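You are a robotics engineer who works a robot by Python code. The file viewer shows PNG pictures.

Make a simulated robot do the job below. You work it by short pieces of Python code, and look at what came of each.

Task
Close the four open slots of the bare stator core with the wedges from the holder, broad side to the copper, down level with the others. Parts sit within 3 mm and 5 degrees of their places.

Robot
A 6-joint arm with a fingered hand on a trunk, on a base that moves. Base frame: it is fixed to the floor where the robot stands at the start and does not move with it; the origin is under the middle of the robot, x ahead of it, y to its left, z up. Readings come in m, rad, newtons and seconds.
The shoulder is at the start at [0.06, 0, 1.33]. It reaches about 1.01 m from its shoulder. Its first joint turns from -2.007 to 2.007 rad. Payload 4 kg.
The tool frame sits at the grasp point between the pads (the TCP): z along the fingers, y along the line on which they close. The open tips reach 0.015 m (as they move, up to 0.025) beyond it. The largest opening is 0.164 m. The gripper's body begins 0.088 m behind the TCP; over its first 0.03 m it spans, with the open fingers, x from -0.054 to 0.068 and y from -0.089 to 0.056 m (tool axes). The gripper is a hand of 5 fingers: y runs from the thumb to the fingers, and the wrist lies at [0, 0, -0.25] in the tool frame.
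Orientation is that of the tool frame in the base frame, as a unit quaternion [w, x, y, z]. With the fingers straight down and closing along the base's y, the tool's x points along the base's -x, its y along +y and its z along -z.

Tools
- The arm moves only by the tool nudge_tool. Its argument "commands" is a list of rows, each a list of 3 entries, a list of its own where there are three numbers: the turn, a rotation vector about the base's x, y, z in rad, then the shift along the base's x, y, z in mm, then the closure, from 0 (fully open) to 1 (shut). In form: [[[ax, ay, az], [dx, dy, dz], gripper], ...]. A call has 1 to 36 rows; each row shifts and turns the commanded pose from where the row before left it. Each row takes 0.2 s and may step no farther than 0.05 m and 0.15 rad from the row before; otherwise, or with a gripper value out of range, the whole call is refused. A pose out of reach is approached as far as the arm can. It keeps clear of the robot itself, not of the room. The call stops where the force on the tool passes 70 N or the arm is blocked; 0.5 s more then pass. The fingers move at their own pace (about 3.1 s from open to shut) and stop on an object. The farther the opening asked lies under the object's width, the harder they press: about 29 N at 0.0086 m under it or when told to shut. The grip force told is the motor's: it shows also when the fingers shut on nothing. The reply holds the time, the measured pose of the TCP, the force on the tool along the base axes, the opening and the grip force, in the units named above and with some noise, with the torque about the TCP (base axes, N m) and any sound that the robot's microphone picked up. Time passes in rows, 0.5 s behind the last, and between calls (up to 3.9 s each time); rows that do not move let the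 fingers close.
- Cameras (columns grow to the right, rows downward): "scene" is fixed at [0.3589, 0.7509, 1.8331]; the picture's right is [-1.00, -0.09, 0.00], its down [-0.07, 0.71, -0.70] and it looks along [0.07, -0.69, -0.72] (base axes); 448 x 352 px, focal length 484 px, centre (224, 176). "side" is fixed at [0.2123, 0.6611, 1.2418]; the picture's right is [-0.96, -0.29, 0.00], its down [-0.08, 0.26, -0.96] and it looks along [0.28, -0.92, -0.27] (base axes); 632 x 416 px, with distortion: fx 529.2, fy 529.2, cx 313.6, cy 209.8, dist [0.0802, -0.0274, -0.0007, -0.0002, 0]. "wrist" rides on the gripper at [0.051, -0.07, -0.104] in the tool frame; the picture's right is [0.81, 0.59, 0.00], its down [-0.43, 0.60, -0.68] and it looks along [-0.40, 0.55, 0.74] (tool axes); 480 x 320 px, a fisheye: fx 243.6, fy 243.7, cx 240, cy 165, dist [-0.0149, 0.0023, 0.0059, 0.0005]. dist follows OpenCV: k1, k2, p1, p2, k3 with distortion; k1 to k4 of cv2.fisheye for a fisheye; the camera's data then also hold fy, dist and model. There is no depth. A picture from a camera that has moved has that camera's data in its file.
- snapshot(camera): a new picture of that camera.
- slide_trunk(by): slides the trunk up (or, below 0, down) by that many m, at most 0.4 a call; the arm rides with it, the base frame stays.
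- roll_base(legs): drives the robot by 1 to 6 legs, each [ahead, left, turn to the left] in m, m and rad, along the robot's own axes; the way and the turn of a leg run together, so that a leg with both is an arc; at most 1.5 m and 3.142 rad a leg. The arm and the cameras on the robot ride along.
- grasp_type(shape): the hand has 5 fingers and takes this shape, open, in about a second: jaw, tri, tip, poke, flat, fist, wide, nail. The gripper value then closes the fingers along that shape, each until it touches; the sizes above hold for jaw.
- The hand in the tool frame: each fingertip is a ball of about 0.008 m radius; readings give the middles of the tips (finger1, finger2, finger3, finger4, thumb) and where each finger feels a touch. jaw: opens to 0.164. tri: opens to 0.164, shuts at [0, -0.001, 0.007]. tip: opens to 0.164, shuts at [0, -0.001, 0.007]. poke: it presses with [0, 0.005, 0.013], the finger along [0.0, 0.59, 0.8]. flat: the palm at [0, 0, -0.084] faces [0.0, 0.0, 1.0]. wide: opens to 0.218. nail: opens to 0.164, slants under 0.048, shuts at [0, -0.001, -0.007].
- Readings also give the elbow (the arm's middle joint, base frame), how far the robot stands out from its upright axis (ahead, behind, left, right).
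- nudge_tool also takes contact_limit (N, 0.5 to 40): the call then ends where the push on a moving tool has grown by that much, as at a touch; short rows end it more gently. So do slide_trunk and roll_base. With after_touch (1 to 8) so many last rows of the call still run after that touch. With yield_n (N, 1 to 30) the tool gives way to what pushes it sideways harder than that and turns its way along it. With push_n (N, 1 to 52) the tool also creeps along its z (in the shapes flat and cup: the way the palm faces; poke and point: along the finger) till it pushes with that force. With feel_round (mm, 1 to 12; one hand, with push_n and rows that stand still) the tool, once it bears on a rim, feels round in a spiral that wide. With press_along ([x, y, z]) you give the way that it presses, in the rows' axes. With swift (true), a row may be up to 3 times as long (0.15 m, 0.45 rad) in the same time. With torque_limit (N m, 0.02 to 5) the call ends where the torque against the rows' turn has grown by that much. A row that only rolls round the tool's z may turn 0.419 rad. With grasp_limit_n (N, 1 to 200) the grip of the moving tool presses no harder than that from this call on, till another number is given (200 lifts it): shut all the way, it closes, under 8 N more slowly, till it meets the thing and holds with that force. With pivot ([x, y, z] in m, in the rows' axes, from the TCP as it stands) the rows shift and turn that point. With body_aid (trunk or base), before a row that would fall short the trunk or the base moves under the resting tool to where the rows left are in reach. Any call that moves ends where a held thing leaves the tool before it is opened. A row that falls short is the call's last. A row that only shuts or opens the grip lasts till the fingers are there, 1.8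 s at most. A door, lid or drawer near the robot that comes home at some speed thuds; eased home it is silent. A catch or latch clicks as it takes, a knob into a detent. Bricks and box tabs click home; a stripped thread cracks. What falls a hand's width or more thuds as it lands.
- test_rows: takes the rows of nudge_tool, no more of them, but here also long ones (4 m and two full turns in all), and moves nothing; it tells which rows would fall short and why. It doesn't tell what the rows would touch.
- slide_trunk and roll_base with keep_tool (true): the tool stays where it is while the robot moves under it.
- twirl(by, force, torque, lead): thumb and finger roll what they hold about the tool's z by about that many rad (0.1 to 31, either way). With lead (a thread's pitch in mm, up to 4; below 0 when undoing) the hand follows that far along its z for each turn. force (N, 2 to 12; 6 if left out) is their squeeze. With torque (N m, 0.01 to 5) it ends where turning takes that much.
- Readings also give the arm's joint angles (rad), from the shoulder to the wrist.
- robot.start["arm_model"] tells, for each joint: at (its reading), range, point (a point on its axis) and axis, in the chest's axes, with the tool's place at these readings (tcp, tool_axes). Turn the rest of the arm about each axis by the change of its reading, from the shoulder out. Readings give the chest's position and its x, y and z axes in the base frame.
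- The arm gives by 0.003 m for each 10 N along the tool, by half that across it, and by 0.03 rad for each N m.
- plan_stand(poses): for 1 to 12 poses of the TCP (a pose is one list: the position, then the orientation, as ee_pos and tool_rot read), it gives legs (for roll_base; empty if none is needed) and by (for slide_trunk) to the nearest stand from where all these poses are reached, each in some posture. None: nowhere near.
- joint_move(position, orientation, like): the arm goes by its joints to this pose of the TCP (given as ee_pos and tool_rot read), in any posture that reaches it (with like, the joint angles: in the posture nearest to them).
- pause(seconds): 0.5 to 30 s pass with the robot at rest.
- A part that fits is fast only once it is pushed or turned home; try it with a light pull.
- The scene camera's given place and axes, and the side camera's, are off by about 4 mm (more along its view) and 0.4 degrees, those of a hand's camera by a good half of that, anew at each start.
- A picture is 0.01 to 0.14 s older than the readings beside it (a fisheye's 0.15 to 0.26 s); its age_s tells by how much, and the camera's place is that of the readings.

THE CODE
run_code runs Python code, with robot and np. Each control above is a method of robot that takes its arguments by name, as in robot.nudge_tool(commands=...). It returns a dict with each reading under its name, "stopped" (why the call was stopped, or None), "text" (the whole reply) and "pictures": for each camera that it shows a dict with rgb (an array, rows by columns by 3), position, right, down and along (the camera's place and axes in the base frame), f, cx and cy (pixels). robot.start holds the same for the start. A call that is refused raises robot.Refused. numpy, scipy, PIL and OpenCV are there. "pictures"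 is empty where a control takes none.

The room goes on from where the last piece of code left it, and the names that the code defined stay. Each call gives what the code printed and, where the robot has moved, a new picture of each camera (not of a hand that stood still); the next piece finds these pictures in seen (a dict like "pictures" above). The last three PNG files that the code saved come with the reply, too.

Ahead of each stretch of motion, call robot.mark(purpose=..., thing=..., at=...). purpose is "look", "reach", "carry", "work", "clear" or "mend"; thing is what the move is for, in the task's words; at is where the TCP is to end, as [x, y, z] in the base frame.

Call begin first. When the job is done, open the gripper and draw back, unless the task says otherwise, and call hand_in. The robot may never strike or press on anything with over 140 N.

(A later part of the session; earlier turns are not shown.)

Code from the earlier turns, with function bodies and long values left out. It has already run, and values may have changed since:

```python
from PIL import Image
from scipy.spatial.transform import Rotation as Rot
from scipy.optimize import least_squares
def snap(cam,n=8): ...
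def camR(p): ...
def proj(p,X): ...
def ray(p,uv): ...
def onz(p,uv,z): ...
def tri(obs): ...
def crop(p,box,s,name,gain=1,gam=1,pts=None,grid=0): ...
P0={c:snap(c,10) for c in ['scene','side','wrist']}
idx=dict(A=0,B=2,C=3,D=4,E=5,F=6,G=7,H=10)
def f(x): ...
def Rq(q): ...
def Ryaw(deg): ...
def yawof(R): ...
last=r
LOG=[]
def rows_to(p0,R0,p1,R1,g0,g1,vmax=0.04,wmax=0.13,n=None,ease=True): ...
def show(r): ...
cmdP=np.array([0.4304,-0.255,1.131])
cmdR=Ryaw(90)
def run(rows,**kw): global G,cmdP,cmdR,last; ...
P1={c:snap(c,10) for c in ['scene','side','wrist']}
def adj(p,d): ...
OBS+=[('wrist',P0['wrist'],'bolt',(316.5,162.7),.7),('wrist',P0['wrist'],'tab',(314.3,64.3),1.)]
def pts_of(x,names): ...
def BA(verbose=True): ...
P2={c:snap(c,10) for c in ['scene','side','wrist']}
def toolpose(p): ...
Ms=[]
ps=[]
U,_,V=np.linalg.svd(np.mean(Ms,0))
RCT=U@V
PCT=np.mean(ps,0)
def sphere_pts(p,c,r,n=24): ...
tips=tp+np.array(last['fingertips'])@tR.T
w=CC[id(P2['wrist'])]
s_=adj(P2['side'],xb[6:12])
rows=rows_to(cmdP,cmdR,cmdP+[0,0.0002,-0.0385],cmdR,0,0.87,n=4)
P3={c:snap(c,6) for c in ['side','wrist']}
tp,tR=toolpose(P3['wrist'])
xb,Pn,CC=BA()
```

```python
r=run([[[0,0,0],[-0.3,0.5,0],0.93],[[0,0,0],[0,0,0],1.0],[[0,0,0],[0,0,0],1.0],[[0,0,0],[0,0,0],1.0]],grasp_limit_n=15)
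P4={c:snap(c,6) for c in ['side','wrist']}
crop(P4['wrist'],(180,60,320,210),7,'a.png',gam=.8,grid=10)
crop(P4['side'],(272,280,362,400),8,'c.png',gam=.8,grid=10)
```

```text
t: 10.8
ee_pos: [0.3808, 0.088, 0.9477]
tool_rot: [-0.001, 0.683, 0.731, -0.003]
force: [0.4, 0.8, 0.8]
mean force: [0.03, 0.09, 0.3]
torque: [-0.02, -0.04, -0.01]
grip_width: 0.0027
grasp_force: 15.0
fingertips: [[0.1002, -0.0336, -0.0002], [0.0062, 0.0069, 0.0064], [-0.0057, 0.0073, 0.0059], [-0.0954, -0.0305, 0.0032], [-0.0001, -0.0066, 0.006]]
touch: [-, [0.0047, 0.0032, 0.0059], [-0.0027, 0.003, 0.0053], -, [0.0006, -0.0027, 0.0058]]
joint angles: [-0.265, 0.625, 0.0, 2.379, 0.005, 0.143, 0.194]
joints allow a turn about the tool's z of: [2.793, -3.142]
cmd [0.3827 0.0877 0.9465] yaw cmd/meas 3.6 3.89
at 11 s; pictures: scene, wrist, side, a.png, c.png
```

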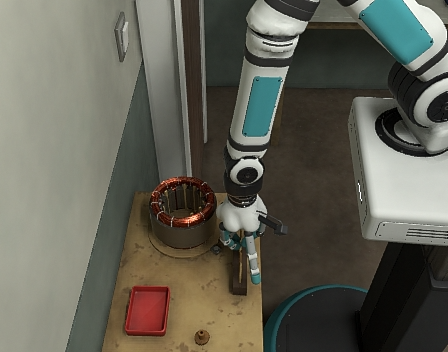

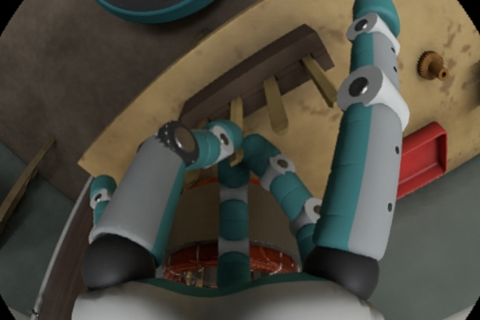

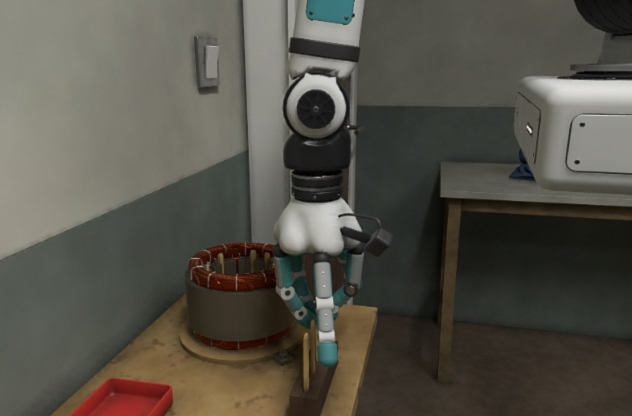

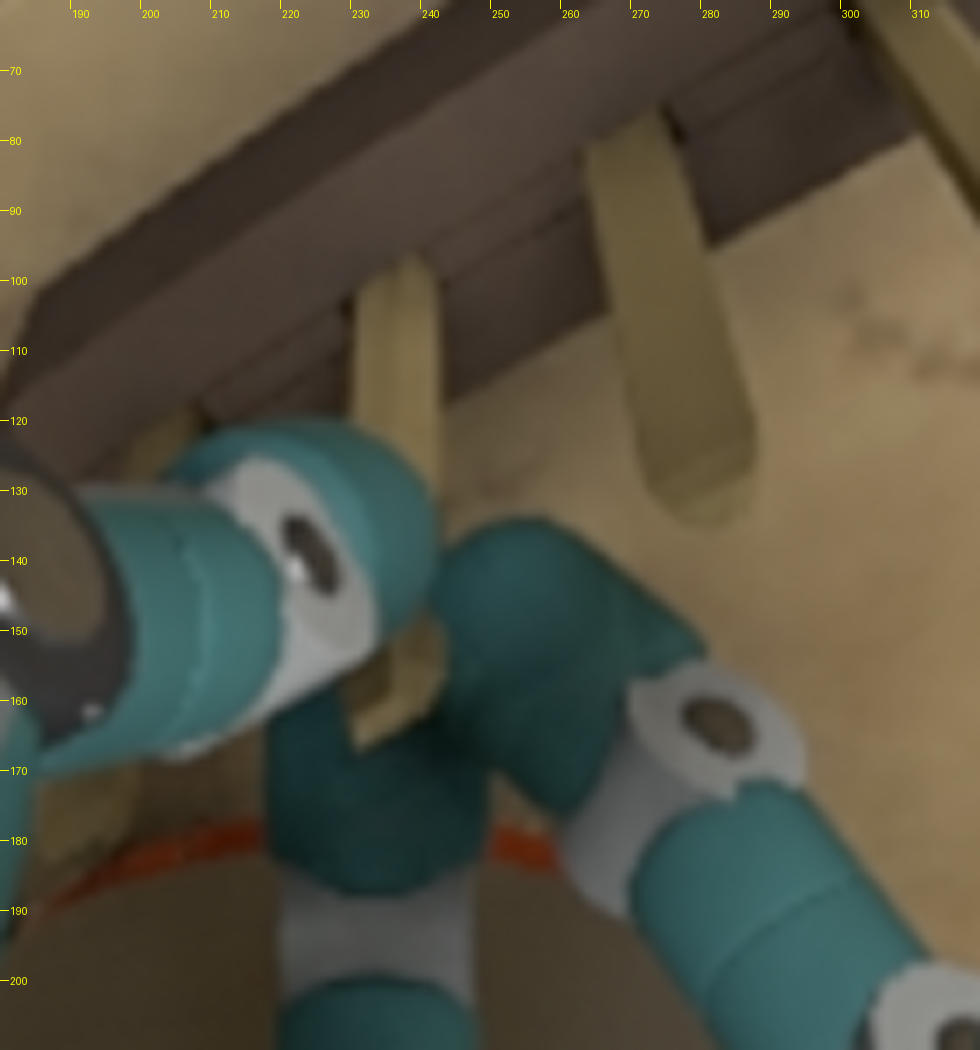

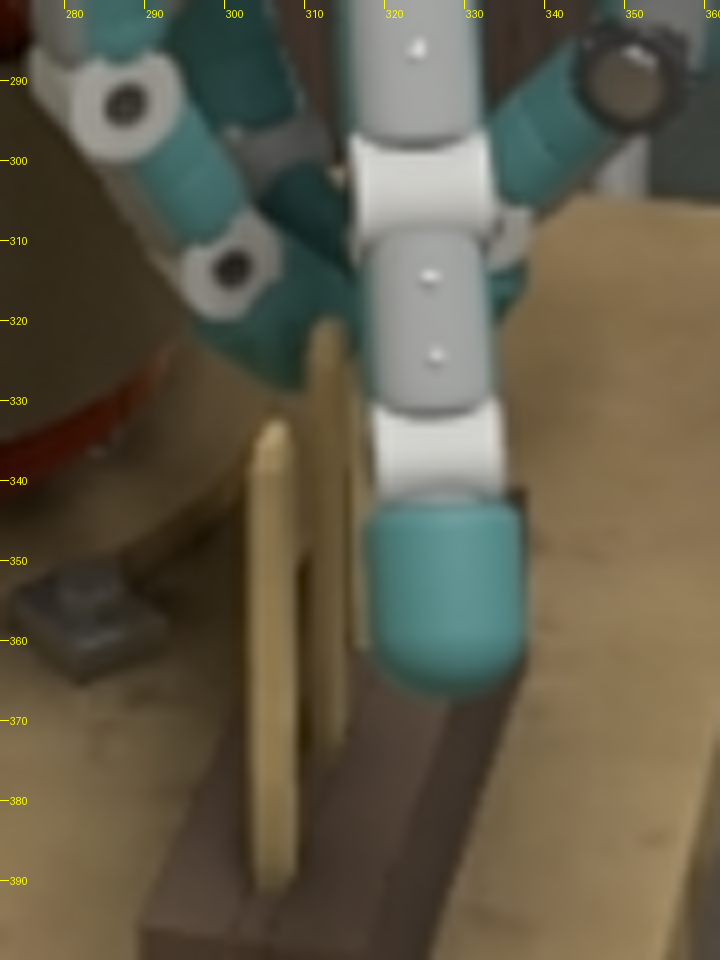

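```python
from scipy.interpolate import PchipInterpolator
def path(wps,g,vmax=0.035,wmax=0.12,nmin=3):
    # wps: list of (pos,yaw); starts at the commanded pose (tool straight down)
    y0=YAW
    A=np.array([np.r_[cmdP,y0]]+[np.r_[p,y] for p,y in wps])
    d=np.maximum(np.linalg.norm(np.diff(A[:,:3],axis=0),axis=1)/vmax,np.abs(np.radians(np.diff(A[:,3])))/wmax)
    t=np.r_[0,np.cumsum(d)];F=PchipInterpolator(t,A)
    n=max(nmin,int(np.ceil(t[-1]*1.15)))
    while True:
        s=np.linspace(0,1,n+1);s=0.35*s+0.65*(3*s**2-2*s**3)
        D=np.diff(F(s*t[-1]),axis=0)
        if np.linalg.norm(D[:,:3],axis=1).max()<0.048 and np.abs(np.radians(D[:,3])).max()<0.145: break
        n+=1
    gs=[g]*n if np.isscalar(g) else [g(x) for x in s[1:]]
    return [[[0,0,float(np.radians(e[3]))],(e[:3]*1000).tolist(),float(gg)] for e,gg in zip(D,gs)]
YAW=3.6
def go(wps,g,vmax=0.035,wmax=0.12,nmin=3,**kw):
    global YAW
    rows=path(wps,g,vmax,wmax,nmin)
    t=robot.test_rows(commands=rows)['text']
    if not t.startswith('every row'): print(t);return None
    r=run(rows,**kw);YAW=wps[-1][1];return r
def slot(i,x=None):
    x=xb if x is None else x
    an=x[21]-i*np.pi/6;return np.array([x[18]+x[20]*np.cos(an),x[19]+x[20]*np.sin(an)]),(np.degrees(an)+180)%360-180
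sp,sy=slot(1);print(sp,sy)
robot.mark(purpose="carry",thing="wedge to the open slot",at=[sp[0],sp[1],1.08])
p=cmdP.copy()
r=go([(p+[0,0,.045],3.6),(p+[0.002,0,.11],3.6),(p+[0.04,-0.03,.148],-8),([sp[0],sp[1],1.085],sy)],1.0)
P5={c:snap(c,10) for c in ['scene','side','wrist']}
crop(P5['wrist'],(170,30,310,170),8,'a.png',gam=.8,grid=10)
crop(P5['side'],(190,130,300,290),7,'c.png',gam=.8,grid=10)
crop(P5['scene'],(140,110,220,220),10,'b.png',gam=.8,grid=10)
```

```text
[ 0.55597748 -0.05381734] -56.23879206536341
t: 14.2
ee_pos: [0.5555, -0.0548, 1.0852]
tool_rot: [0.003, 0.957, 0.292, 0.0]
force: [0.1, 0.1, 0.0]
torque: [-0.02, -0.01, 0.02]
grip_width: 0.0023
grasp_force: 10.8
fingertips: [[0.1002, -0.0336, -0.0002], [0.0062, 0.0069, 0.0064], [-0.0057, 0.0067, 0.0072], [-0.0891, -0.0293, 0.0051], [-0.0001, -0.0066, 0.006]]
touch: [-, [0.0025, 0.0045, 0.0061], [-0.0025, 0.0043, 0.0064], -, [0.0006, -0.0035, 0.0053]]
joint angles: [0.11, 0.504, 0.0, 1.93, -0.007, 0.705, 0.876]
joints allow a turn about the tool's z of: [2.094, -3.84]
cmd [ 0.556  -0.0538  1.085 ] yaw cmd/meas -56.24 -56.06
at 14 s; pictures: scene, wrist, side, a.png, c.png, b.png
```

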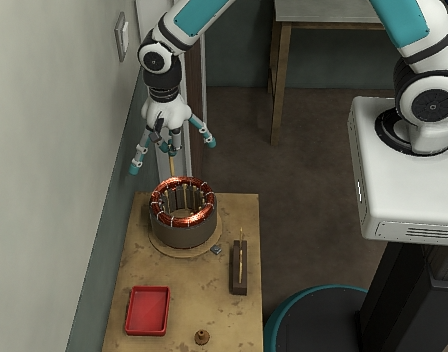

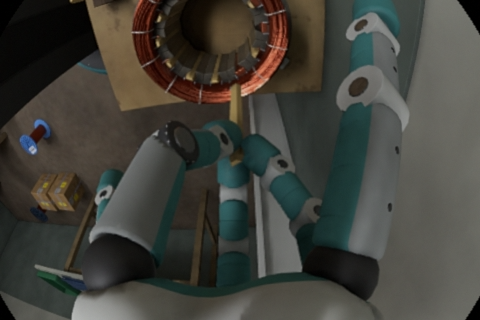

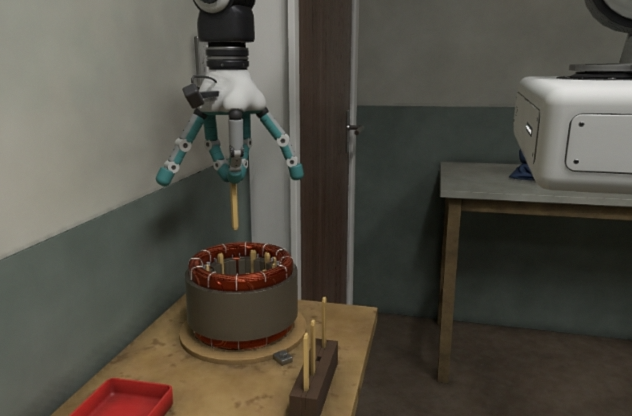

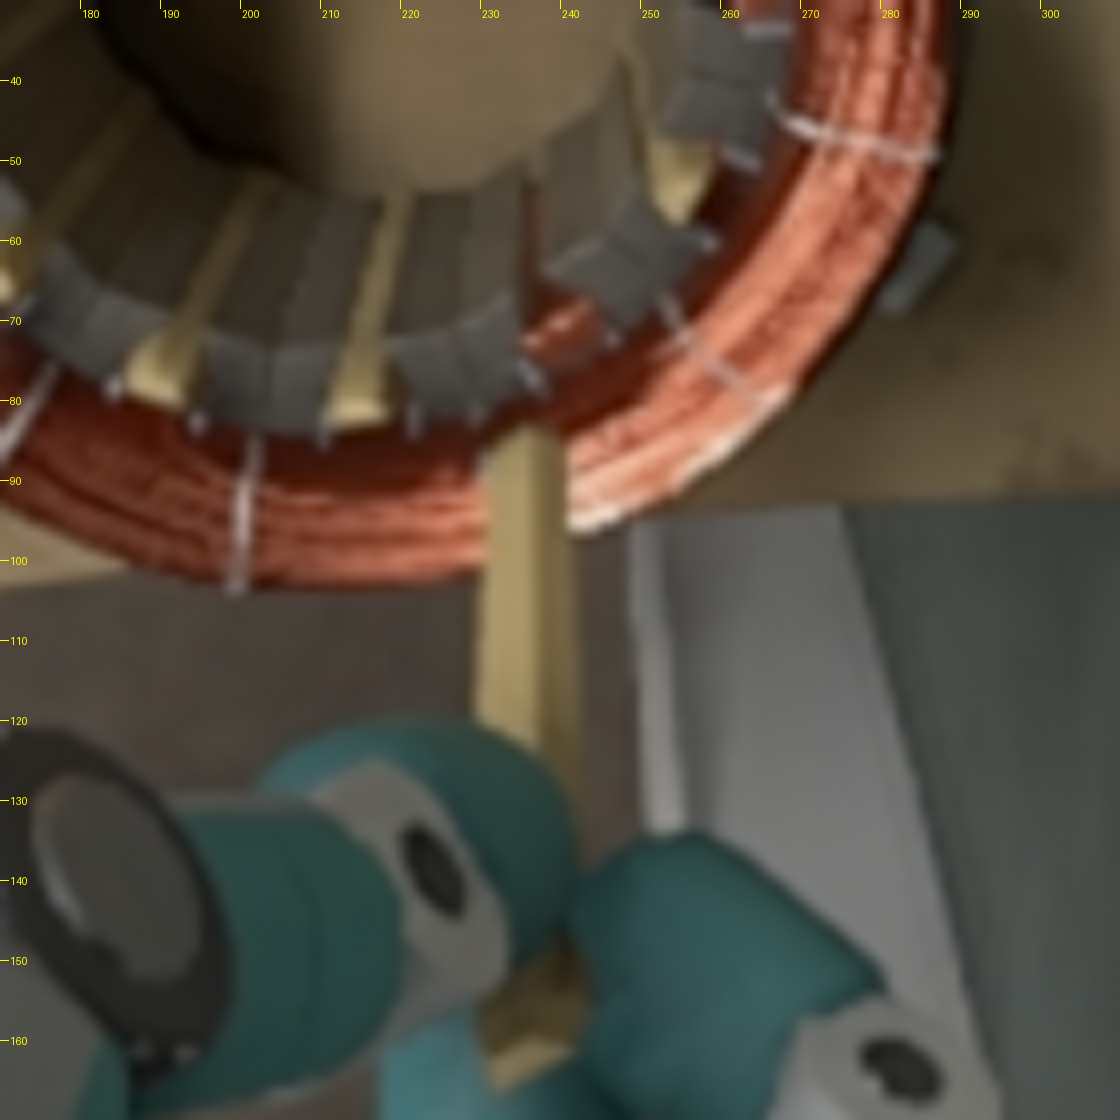

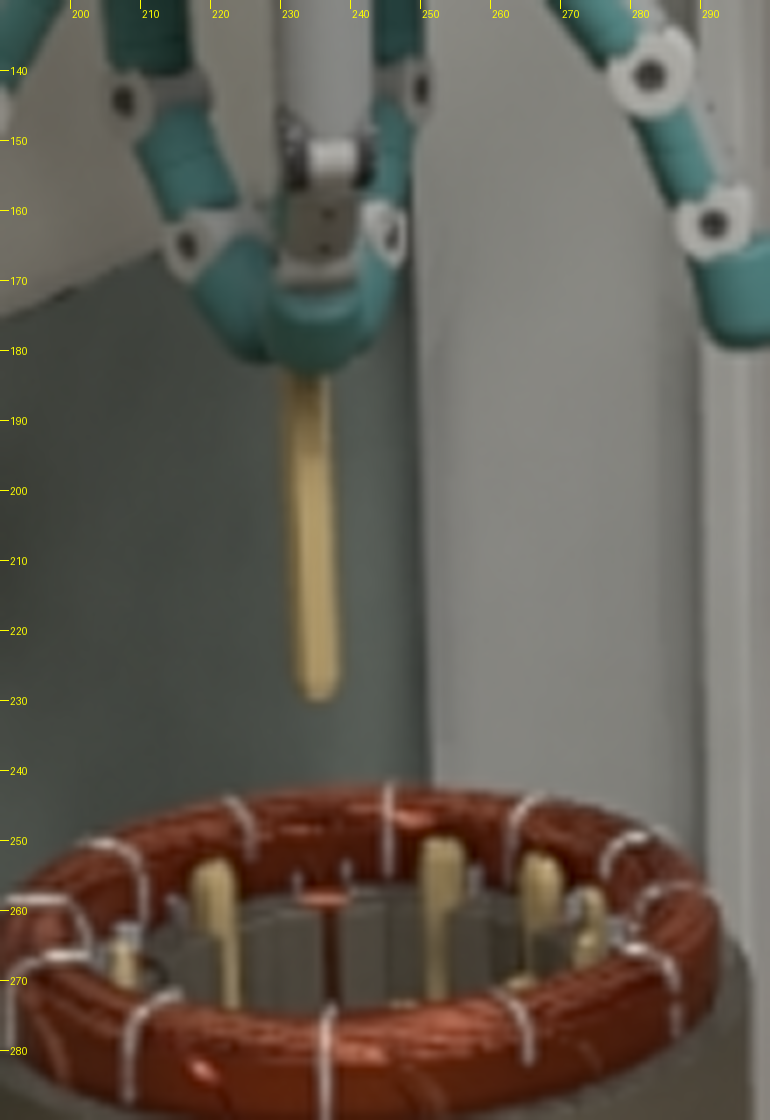

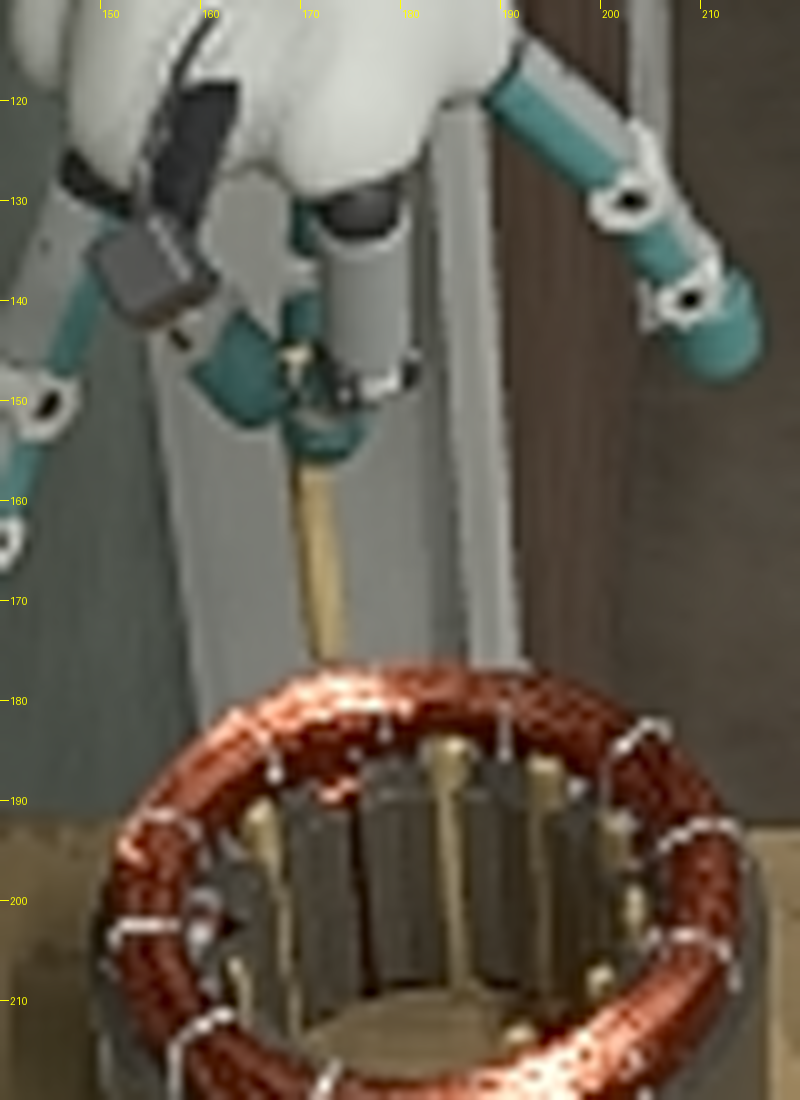

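```python
w=adj(P5['wrist'],xb[12:18]);s_=adj(P5['side'],xb[6:12]);c_=adj(P5['scene'],xb[0:6])
crop(P5['wrist'],(140,0,295,105),8,'a.png',gam=.8,grid=10,pts=proj(w,[Pn[k] for k in idx]))
crop(P5['wrist'],(205,42,270,102),18,'b.png',gam=.8,grid=5)
tp,tR=toolpose(P5['wrist'])
X,e=tri([(w,(235.7,82.8)),(s_,(235.3,230.2))]);print(X,e,tR.T@(X-tp))
X,e=tri([(w,(235.5,163)),(c_,(169.4,145.3))]);print(X,e,tR.T@(X-tp))
```

```text
[ 0.55524458 -0.05112183  0.99281506] [array([-0.1,  0.1]), array([-0.1,  0. ])] [ 0.00120621 -0.00466959  0.09348615]
[ 0.55702257 -0.05212695  1.09563093] [array([ 0.2, -0.6]), array([ 0.1, -0.1])] [ 0.00162482 -0.0025902  -0.00932812]
at 14 s; pictures: a.png, b.png
```

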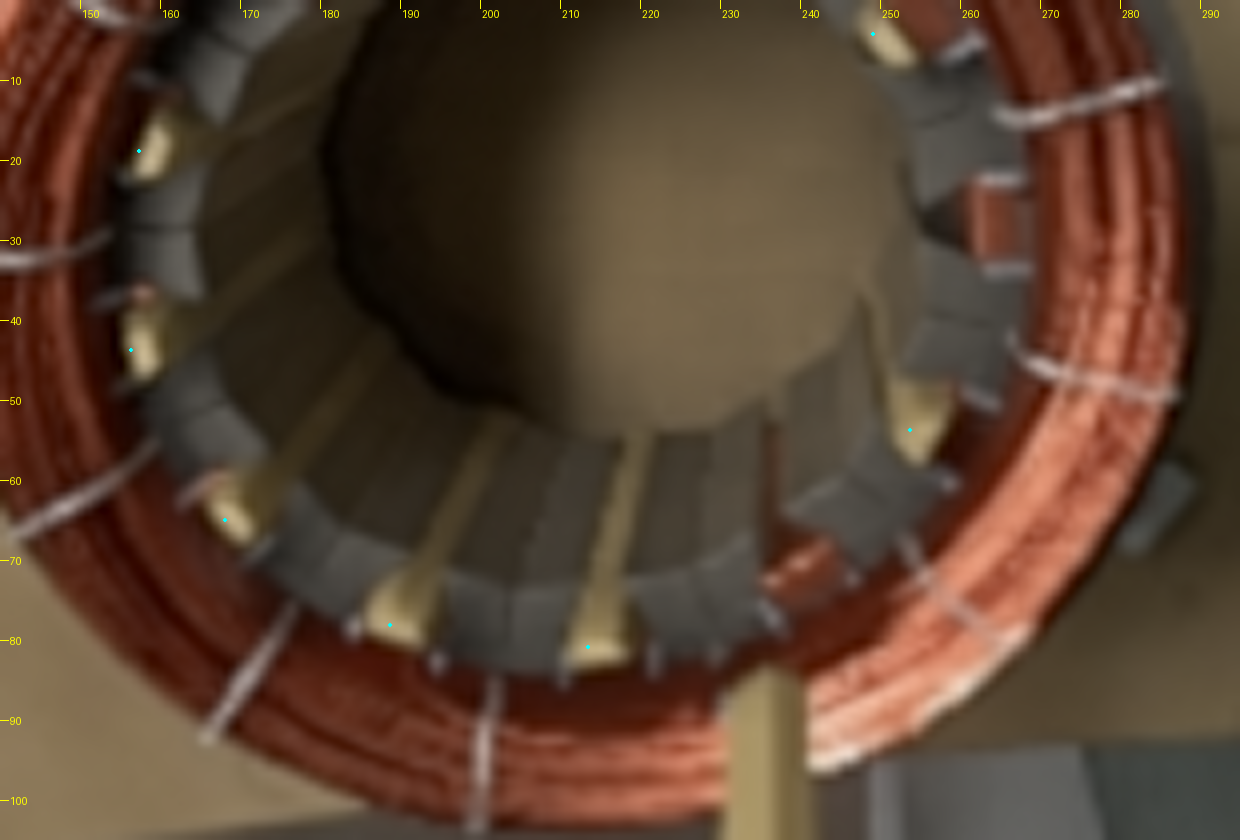

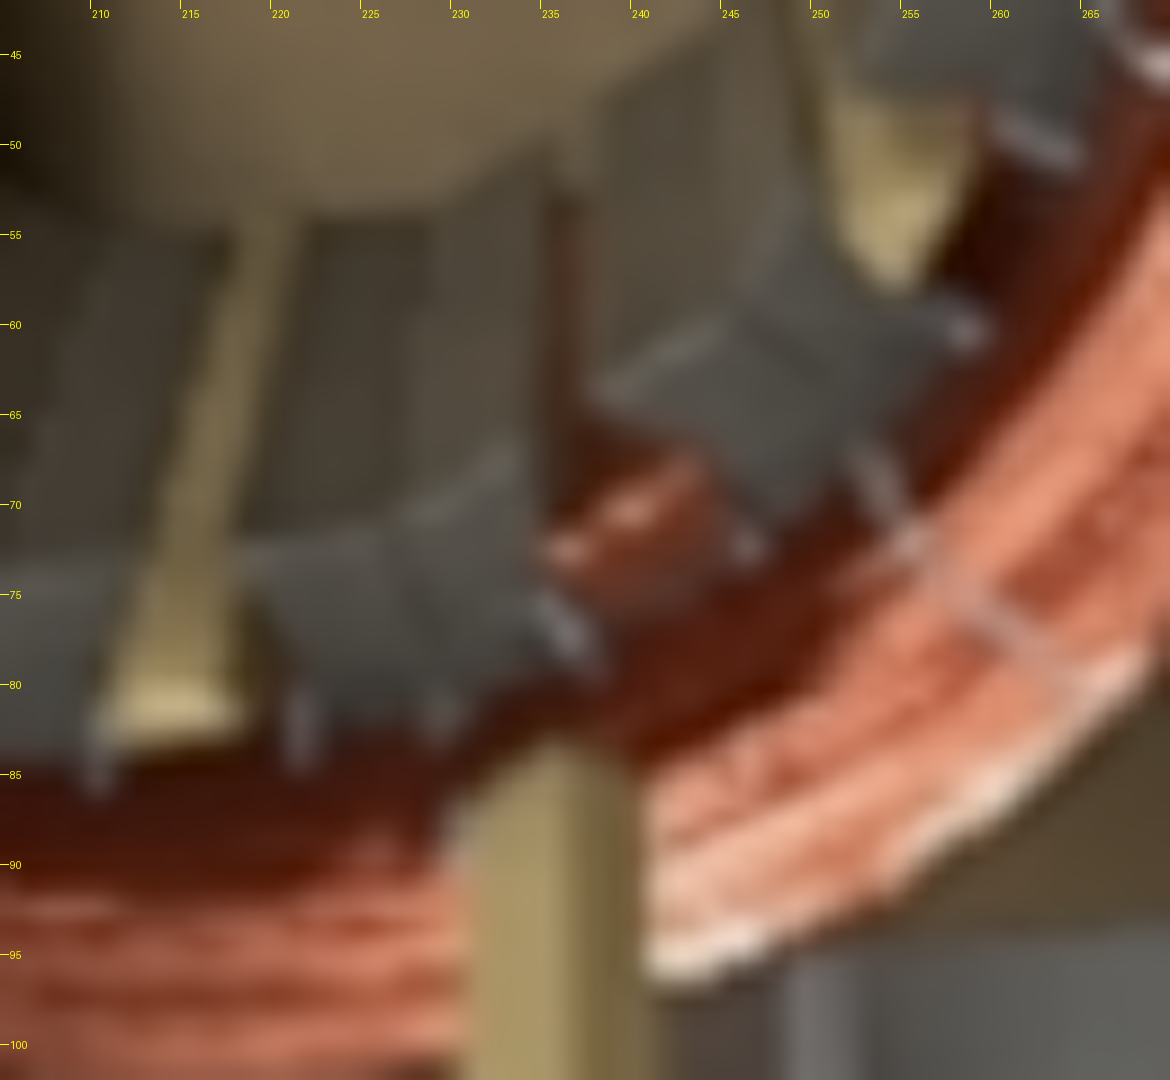

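```python
for n,u in dict(F=(159,19.3),E=(157.8,43.8),D=(168.8,64.7),C=(189.5,78.8),B=(214.6,81.8),A=(254.3,54.8),H=(251.3,5.3)).items():
    OBS.append(('wrist',P5['wrist'],n,u,.4))
xb,Pn,CC=BA()
w=CC[id(P5['wrist'])];s_=adj(P5['side'],xb[6:12]);c_=adj(P5['scene'],xb[0:6])
def polar(X,i):
    sp,sy=slot(i);e=np.array([np.cos(np.radians(sy)),np.sin(np.radians(sy))]);d=X[:2]-xb[18:20]
    return np.round([d@e*1000,(d[1]*e[0]-d[0]*e[1])*1000,X[2]*1000],1)
X,e=tri([(w,(236,65.5)),(s_,(237,260.3)),(c_,(175.3,190.6))]);print('mouth',polar(X,1),e)
for z in [.944,.946,.948]:
    print(z,[polar(onz(w,u,z),1) for u in [(238,64),(233.8,66.8),(243.8,66.8),(234.7,72.8),(239.3,69.5)]],[polar(onz(w,u,z),11) for u in [(254.5,25.5),(255,29.5),(261,22.5),(261.3,33)]])
X,e=tri([(w,(235.7,82.8)),(s_,(235.3,230.2))]);print(polar(X,1),e,tR.T@(X-tp))
X,e=tri([(w,(235.5,163)),(c_,(169.4,145.3))]);print(polar(X,1),e,tR.T@(X-tp)); print(polar(tp,1))
def circ(r,z,n=90):
    an=np.linspace(0,2*np.pi,n,endpoint=False);return np.c_[xb[18]+r*np.cos(an),xb[19]+r*np.sin(an),np.full(n,z)]
cs=np.concatenate([circ(.047,.946),circ(.0605,.962),circ(.069,.968),circ(.078,.962),circ(.0825,.946)])
crop(P5['wrist'],(130,0,295,110),7,'a.png',gam=.8,grid=10,pts=proj(w,cs))
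crop(P5['side'],(180,235,305,310),9,'b.png',gam=.75,grid=10,pts=proj(s_,cs))
crop(P5['scene'],(140,168,230,240),12,'c.png',gam=.75,grid=10,pts=proj(c_,cs))
```

```text
cost 28.935517094486546 75
scene [ 0.0013 -0.0004  0.0009 -0.0027 -0.0015  0.001 ] 
side [-0.0005  0.0004 -0.0014 -0.      0.0022 -0.0033] 
wrist [ 0.0021 -0.0012 -0.003  -0.002  -0.0009  0.0015] [0.001  0.0018 0.002  0.0024 0.0029 0.0024]
stator [ 0.5284 -0.0132  0.05   -0.4628  0.9586] -26.518814912665132 [0.0006 0.0006 0.0002 0.0037 0.0027]
holder [0.3792 0.1033 0.0322 0.0655 0.9491] 3.7533269009204435 [0.0007 0.0008 0.0002 0.0056 0.0026]
{'w1': array([0.3761, 0.1514, 0.9491]), 'w2': array([0.3782, 0.1194, 0.9491]), 'w3': array([0.3803, 0.0873, 0.9491]), 'w4': array([0.3824, 0.0552, 0.9491]), 'bolt': array([0.4414, 0.0507, 0.8561]), 'c1': array([0.391 , 0.1701, 0.8801]), 'c2': array([0.3593, 0.1674, 0.8792]), 'c3': array([0.3681, 0.0382, 0.8798]), 'tab': array([ 0.347 , -0.1506,  0.8443])}
[[-0.     -0.0002 -0.0001 -0.0006  0.0002 -0.0005]
 [ 0.0002 -0.      0.0001  0.     -0.0005 -0.0002]
 [-0.0003  0.0001  0.      0.0004  0.0009  0.0003]
 [ 0.0003  0.0001 -0.0001  0.0001 -0.0004 -0.0002]
 [-0.0001 -0.     -0.     -0.0001 -0.0002  0.0007]]
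[('wrist', 'w2', array([ 3. , -0.1]))]
mouth [4.670e+01 1.000e-01 9.432e+02] [array([0.4, 0.1]), array([ 0.2, -0.3]), array([0.1, 0.2])]
0.944 [array([ 45.9,   2.8, 944. ]), array([ 46. ,  -2.7, 944. ]), array([ 52.1,   5.9, 944. ]), array([ 52.2,  -6.1, 944. ]), array([5.19e+01, 2.00e-01, 9.44e+02])] [array([ 45.7,   2.3, 944. ]), array([ 45.9,  -2. , 944. ]), array([ 52.3,   5.1, 944. ]), array([ 51.9,  -6.1, 944. ])]
0.946 [array([ 45.4,   3.2, 946. ]), array([ 45.4,  -2.2, 946. ]), array([ 51.5,   6.3, 946. ]), array([ 51.6,  -5.6, 946. ]), array([5.13e+01, 6.00e-01, 9.46e+02])] [array([ 45.6,   2.7, 946. ]), array([ 45.8,  -1.6, 946. ]), array([ 52.2,   5.4, 946. ]), array([ 51.7,  -5.7, 946. ])]
0.948 [array([ 44.8,   3.6, 948. ]), array([ 44.9,  -1.8, 948. ]), array([ 50.9,   6.7, 948. ]), array([ 51. ,  -5.1, 948. ]), array([ 50.7,   1.1, 948. ])] [array([ 45.6,   3. , 948. ]), array([ 45.7,  -1.2, 948. ]), array([ 52.1,   5.7, 948. ]), array([ 51.6,  -5.3, 948. ])]
[ 45.9   1.  992.8] [array([ 0.1, -0.1]), array([ 0.1, -0. ])] [ 0.00084139 -0.00524554  0.09351236]
[  45.8    3.2 1098.3] [array([ 0.2, -0.6]), array([ 0.1, -0.1])] [ 0.00248936 -0.00503704 -0.01199243]
[5.0900e+01 7.0000e-01 1.0863e+03]
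at 14 s; pictures: a.png, b.png, c.png
```

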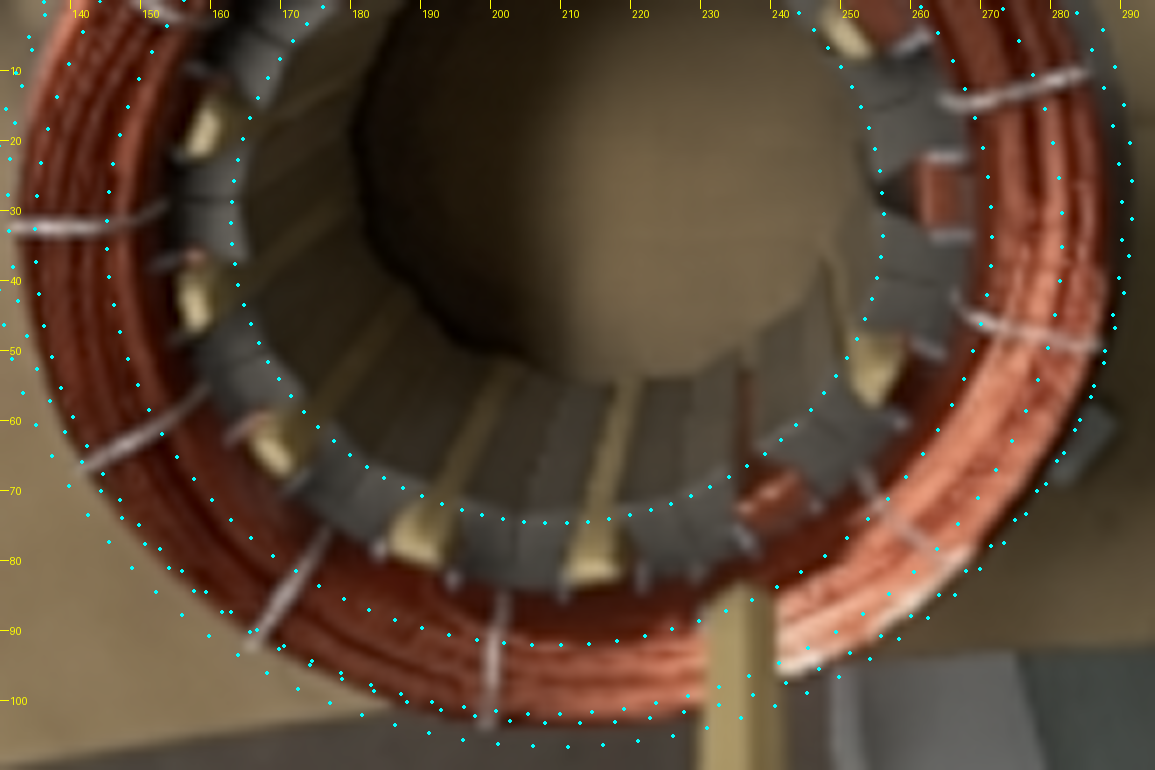

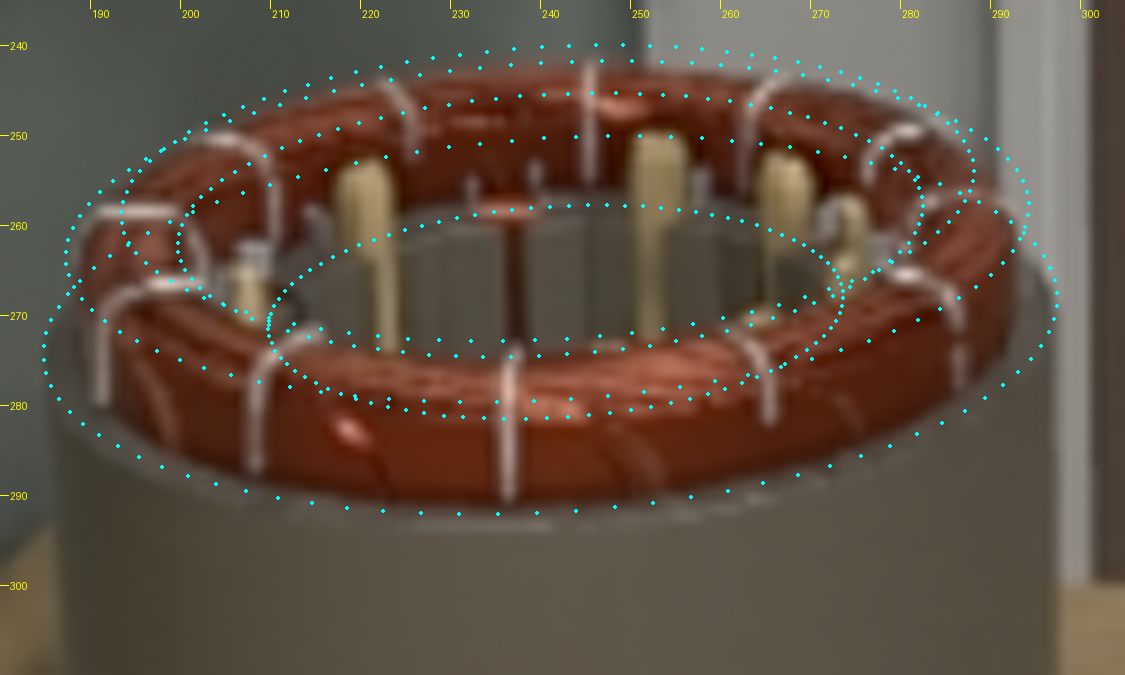

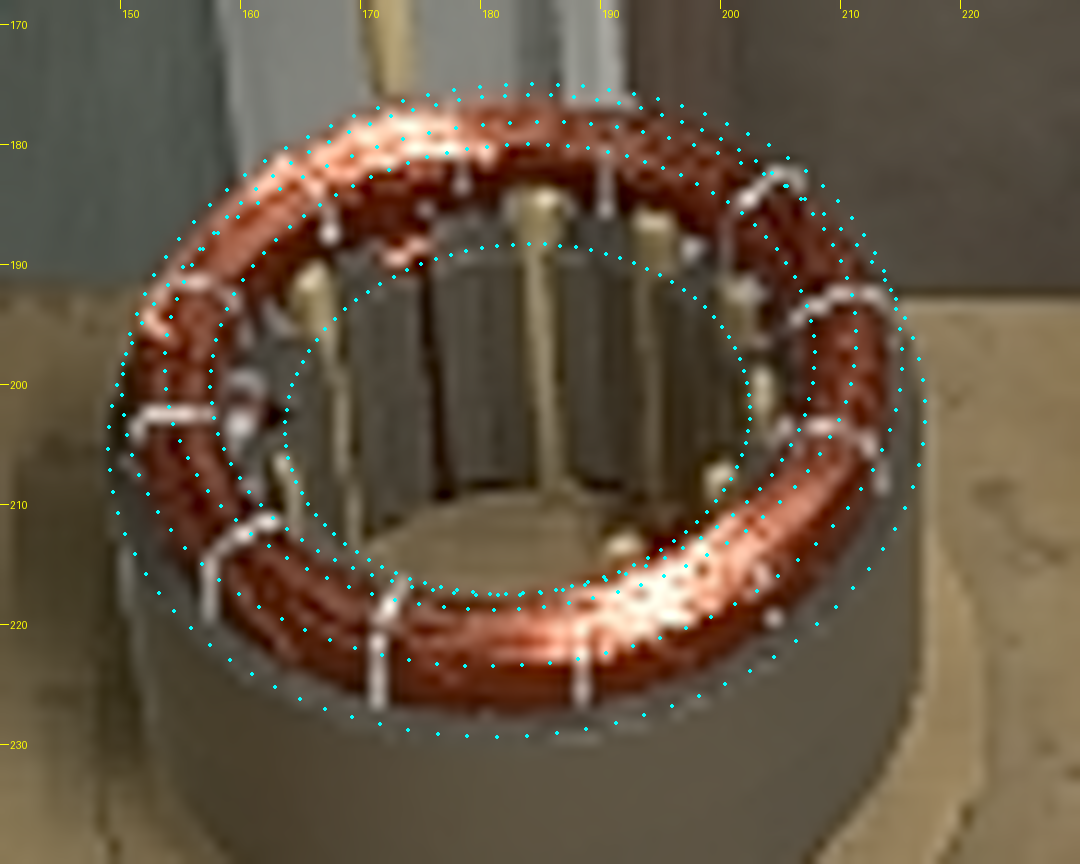

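```python
from PIL import ImageDraw
WD=dict(hb=.0051,hn=.0025,th=.0046,tl=.005,ts=.62,L=.100)
def wedge_verts(top,tip,yaw,D=None):
    D=D or WD
    top=np.array(top);tip=np.array(tip);ax=(top-tip)/np.linalg.norm(top-tip)
    e=np.array([np.cos(np.radians(yaw)),np.sin(np.radians(yaw)),0]);e=e-ax*(e@ax);e/=np.linalg.norm(e);t=np.cross(ax,e)
    sec=np.array([[D['hb'],D['th']/2],[-D['hb'],D['th']/2],[-D['hn'],-D['th']/2],[D['hn'],-D['th']/2]])
    return np.array([[c+s*(a*t+b*e) for a,b in sec] for c,s in [(top,D['ts']),(top-ax*D['tl'],1),(tip+ax*D['tl'],1),(tip,D['ts'])]])
def wedge_lines(V):
    Ls=[]
    for k in range(4):
        for j in range(4):
            Ls.append((V[k,j],V[k,(j+1)%4]))
            if k<3: Ls.append((V[k,j],V[k+1,j]))
    return Ls
def overlay(pic,cam,box,s,name,lines,gam=.8,col=(0,255,255),gain=1):
    im=crop(pic,box,s,None,gam=gam,grid=5 if s>11 else 10,gain=gain);d=ImageDraw.Draw(im)
    for A,B in lines:
        uv=(proj(cam,A+np.outer(np.linspace(0,1,8),B-A))-box[:2])*s
        d.line([tuple(x) for x in uv],fill=col,width=1)
    if name: im.save(name)
    return im
def side_by(ims,name):
    W=sum(i.width for i in ims);H=max(i.height for i in ims);o=Image.new('RGB',(W,H));x=0
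    for i in ims:o.paste(i,(x,0));x+=i.width
    o.save(name)
def slot_lines(i,z=.944):
    sp,sy=slot(i);e=np.array([np.cos(np.radians(sy)),np.sin(np.radians(sy)),0]);t=np.array([-e[1],e[0],0]);c=np.r_[xb[18:20],z]
    q=[c+e*.046+t*.0024,c+e*.052+t*.0058,c+e*.052-t*.0058,c+e*.046-t*.0024]
    return [(q[j],q[j+1]) for j in range(3)]
Ls=[]
for k,yw in [('w1',3.7),('w2',183.7),('w3',3.7),('w4',183.7)]:
    Ls+=wedge_lines(wedge_verts(Pn[k],Pn[k]-[0,0,.1],yw))
overlay(P2['wrist'],CC[id(P2['wrist'])],(220,30,340,135),10,'a.png',Ls)
top=tp+tR@[.0006,-.0005,-.0055];tip=tp+tR@[.0003,-.0037,.0935]
Ls=wedge_lines(wedge_verts(top,tip,-56.2))+slot_lines(1)
for k in 'ABC': Ls+=wedge_lines(wedge_verts(Pn[k],Pn[k]-[0,0,.02],slot(idx[k])[1]))[:16]
side_by([overlay(P5['wrist'],w,(205,45,265,175),9,None,Ls),overlay(P5['side'],s_,(212,160,262,270),10,None,Ls),overlay(P5['scene'],c_,(160,138,190,198),14,None,Ls)],'b.png')
```

```text
at 14 s; pictures: a.png, b.png
```

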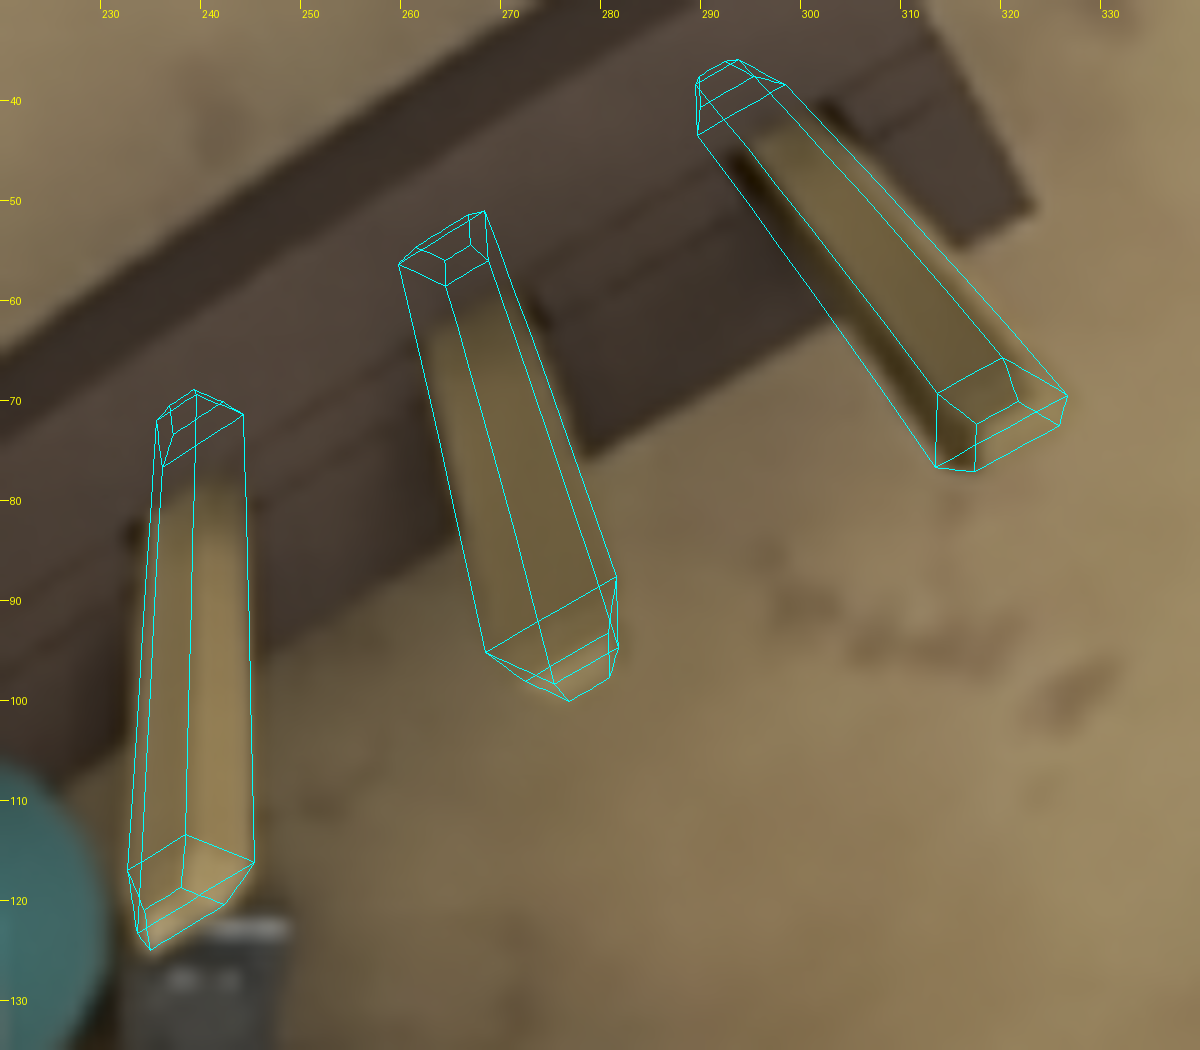

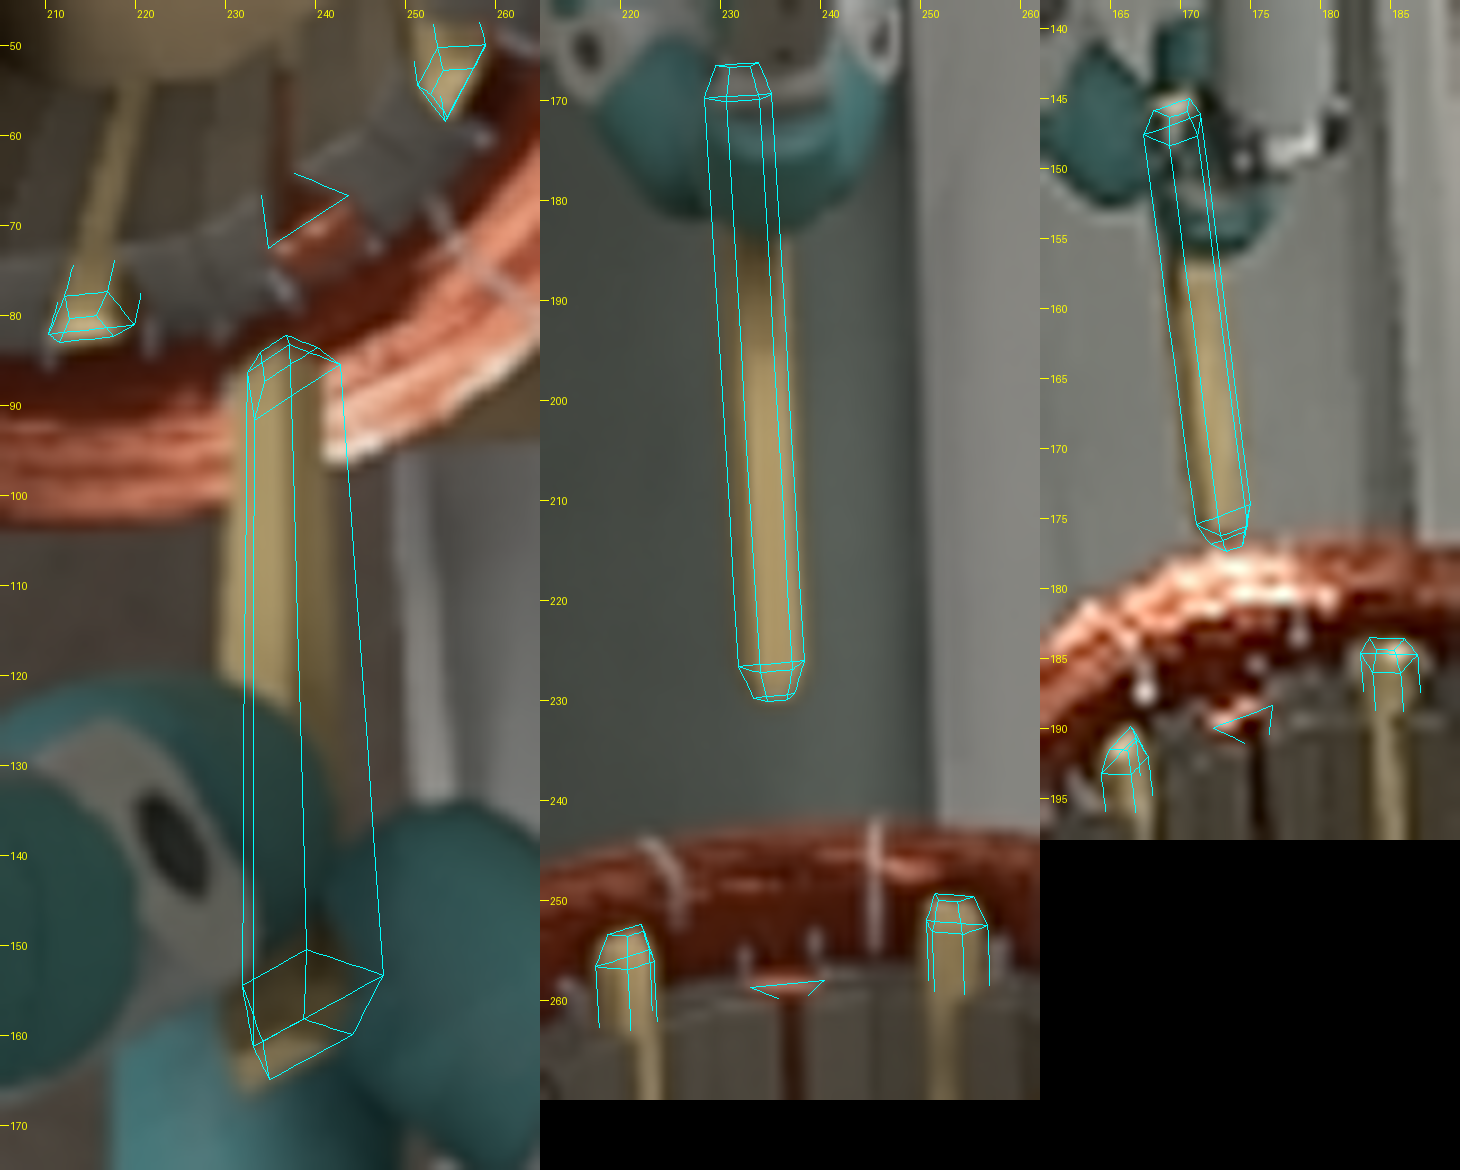

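```python
from scipy.ndimage import map_coordinates
from scipy.spatial import ConvexHull
def sil(cam,V):
    pts=[]
    for A,B in wedge_lines(V): pts.append(A+np.outer(np.linspace(0,1,6),B-A))
    uv=proj(cam,np.concatenate(pts));return uv[ConvexHull(uv).vertices]
def sdist(H,P):
    A=H;B=np.roll(H,-1,0);d=B-A;n=np.c_[d[:,1],-d[:,0]];n/=np.linalg.norm(n,axis=1)[:,None]
    return ((P[:,None,:]-A[None])*n[None]).sum(2).max(1)
def edges(pic,cam,V,keep,rng=2.0,step=1.0):
    H=sil(cam,V);A=H;B=np.roll(H,-1,0);out=[]
    img=pic['rgb'];s=np.arange(-rng-1,rng+1.01,.125)
    for a0,b0 in zip(A,B):
        d=b0-a0;L=np.linalg.norm(d);n=np.array([d[1],-d[0]])/L
        m=int(round(L/step))
        for t in (np.arange(m)+.5)/max(m,1):
            p=a0+t*d
            if not keep(p): continue
            q=p+np.outer(s,n)
            pr=np.stack([map_coordinates(img[...,c],[q[:,1]-.5,q[:,0]-.5],order=3,mode='nearest') for c in range(3)],1) if False else np.stack([map_coordinates(pic['_sp'][c],[q[:,1]-.5,q[:,0]-.5],order=3,prefilter=False,mode='nearest') for c in range(3)],1)
            g=np.linalg.norm(pr[8:]-pr[:-8],axis=1);ss=s[4:-4];j=g.argmax()
            if 0<j<len(g)-1 and g[j]>8: out.append(p+n*ss[j])
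    return np.array(out).reshape(-1,2)
from scipy.ndimage import spline_filter
def fitw(views,top,tip,yaw,ptop=.002,its=3):
    top0=np.array(top);tip0=np.array(tip)
    for pic,cam,keep in views:
        if '_sp' not in pic: pic['_sp']=[spline_filter(pic['rgb'][...,c]) for c in range(3)]
    def VV(x):
        tip=x[:3];ax=np.array([x[3],x[4],1]);ax/=np.linalg.norm(ax);top=tip+ax*WD['L'];return top,tip,wedge_verts(top,tip,yaw)
    ax=(top0-tip0)/(top0-tip0)[2];x=np.r_[tip0,ax[:2]]
    for it in range(its):
        E=[edges(pic,cam,VV(x)[2],keep,rng=2.5 if it==0 else 1.5) for pic,cam,keep in views]
        def f(x):
            top,tip,V=VV(x)
            return np.concatenate([sdist(sil(cam,V),e)/.5 for (pic,cam,keep),e in zip(views,E) if len(e)]+[(top-top0)/ptop])
        s=least_squares(f,x,loss='cauchy',x_scale=[.001]*3+[.01]*2);x=s.x
    print('n edges',[len(e) for e in E],'rms',np.sqrt(np.mean(s.fun**2)).round(2),'sd mm',(1000*np.sqrt(np.diag(np.linalg.inv(s.jac.T@s.jac)))[:3]).round(2))
    return VV(x)
kw_=lambda p:p[1]<118 or p[1]>160 and p[0]<240
top,tip,V=fitw([(P5['wrist'],w,kw_),(P5['side'],s_,lambda p:p[1]>186),(P5['scene'],c_,lambda p:157<p[1]<175)],tp+tR@[-.0008,-.0015,-.0058],tp+tR@[-.001,-.004,.0935],-56.2)
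print('top',polar(top,1),tR.T@(top-tp),'tip',polar(tip,1),tR.T@(tip-tp))
Ls=wedge_lines(V)+slot_lines(1)
side_by([overlay(P5['wrist'],w,(205,45,265,175),9,None,Ls),overlay(P5['side'],s_,(212,160,262,270),10,None,Ls),overlay(P5['scene'],c_,(160,138,190,198),14,None,Ls)],'b.png')
```

```text
n edges [94, 89, 34] rms 1.55 sd mm [0.12 0.4  0.59]
top [4.9500e+01 1.0000e-01 1.0931e+03] [-0.0006566  -0.00135456 -0.0068023 ] tip [ 47.3  -1.5 993.2] [-0.00167217 -0.00385738  0.09316122]
at 14 s; pictures: b.png
```

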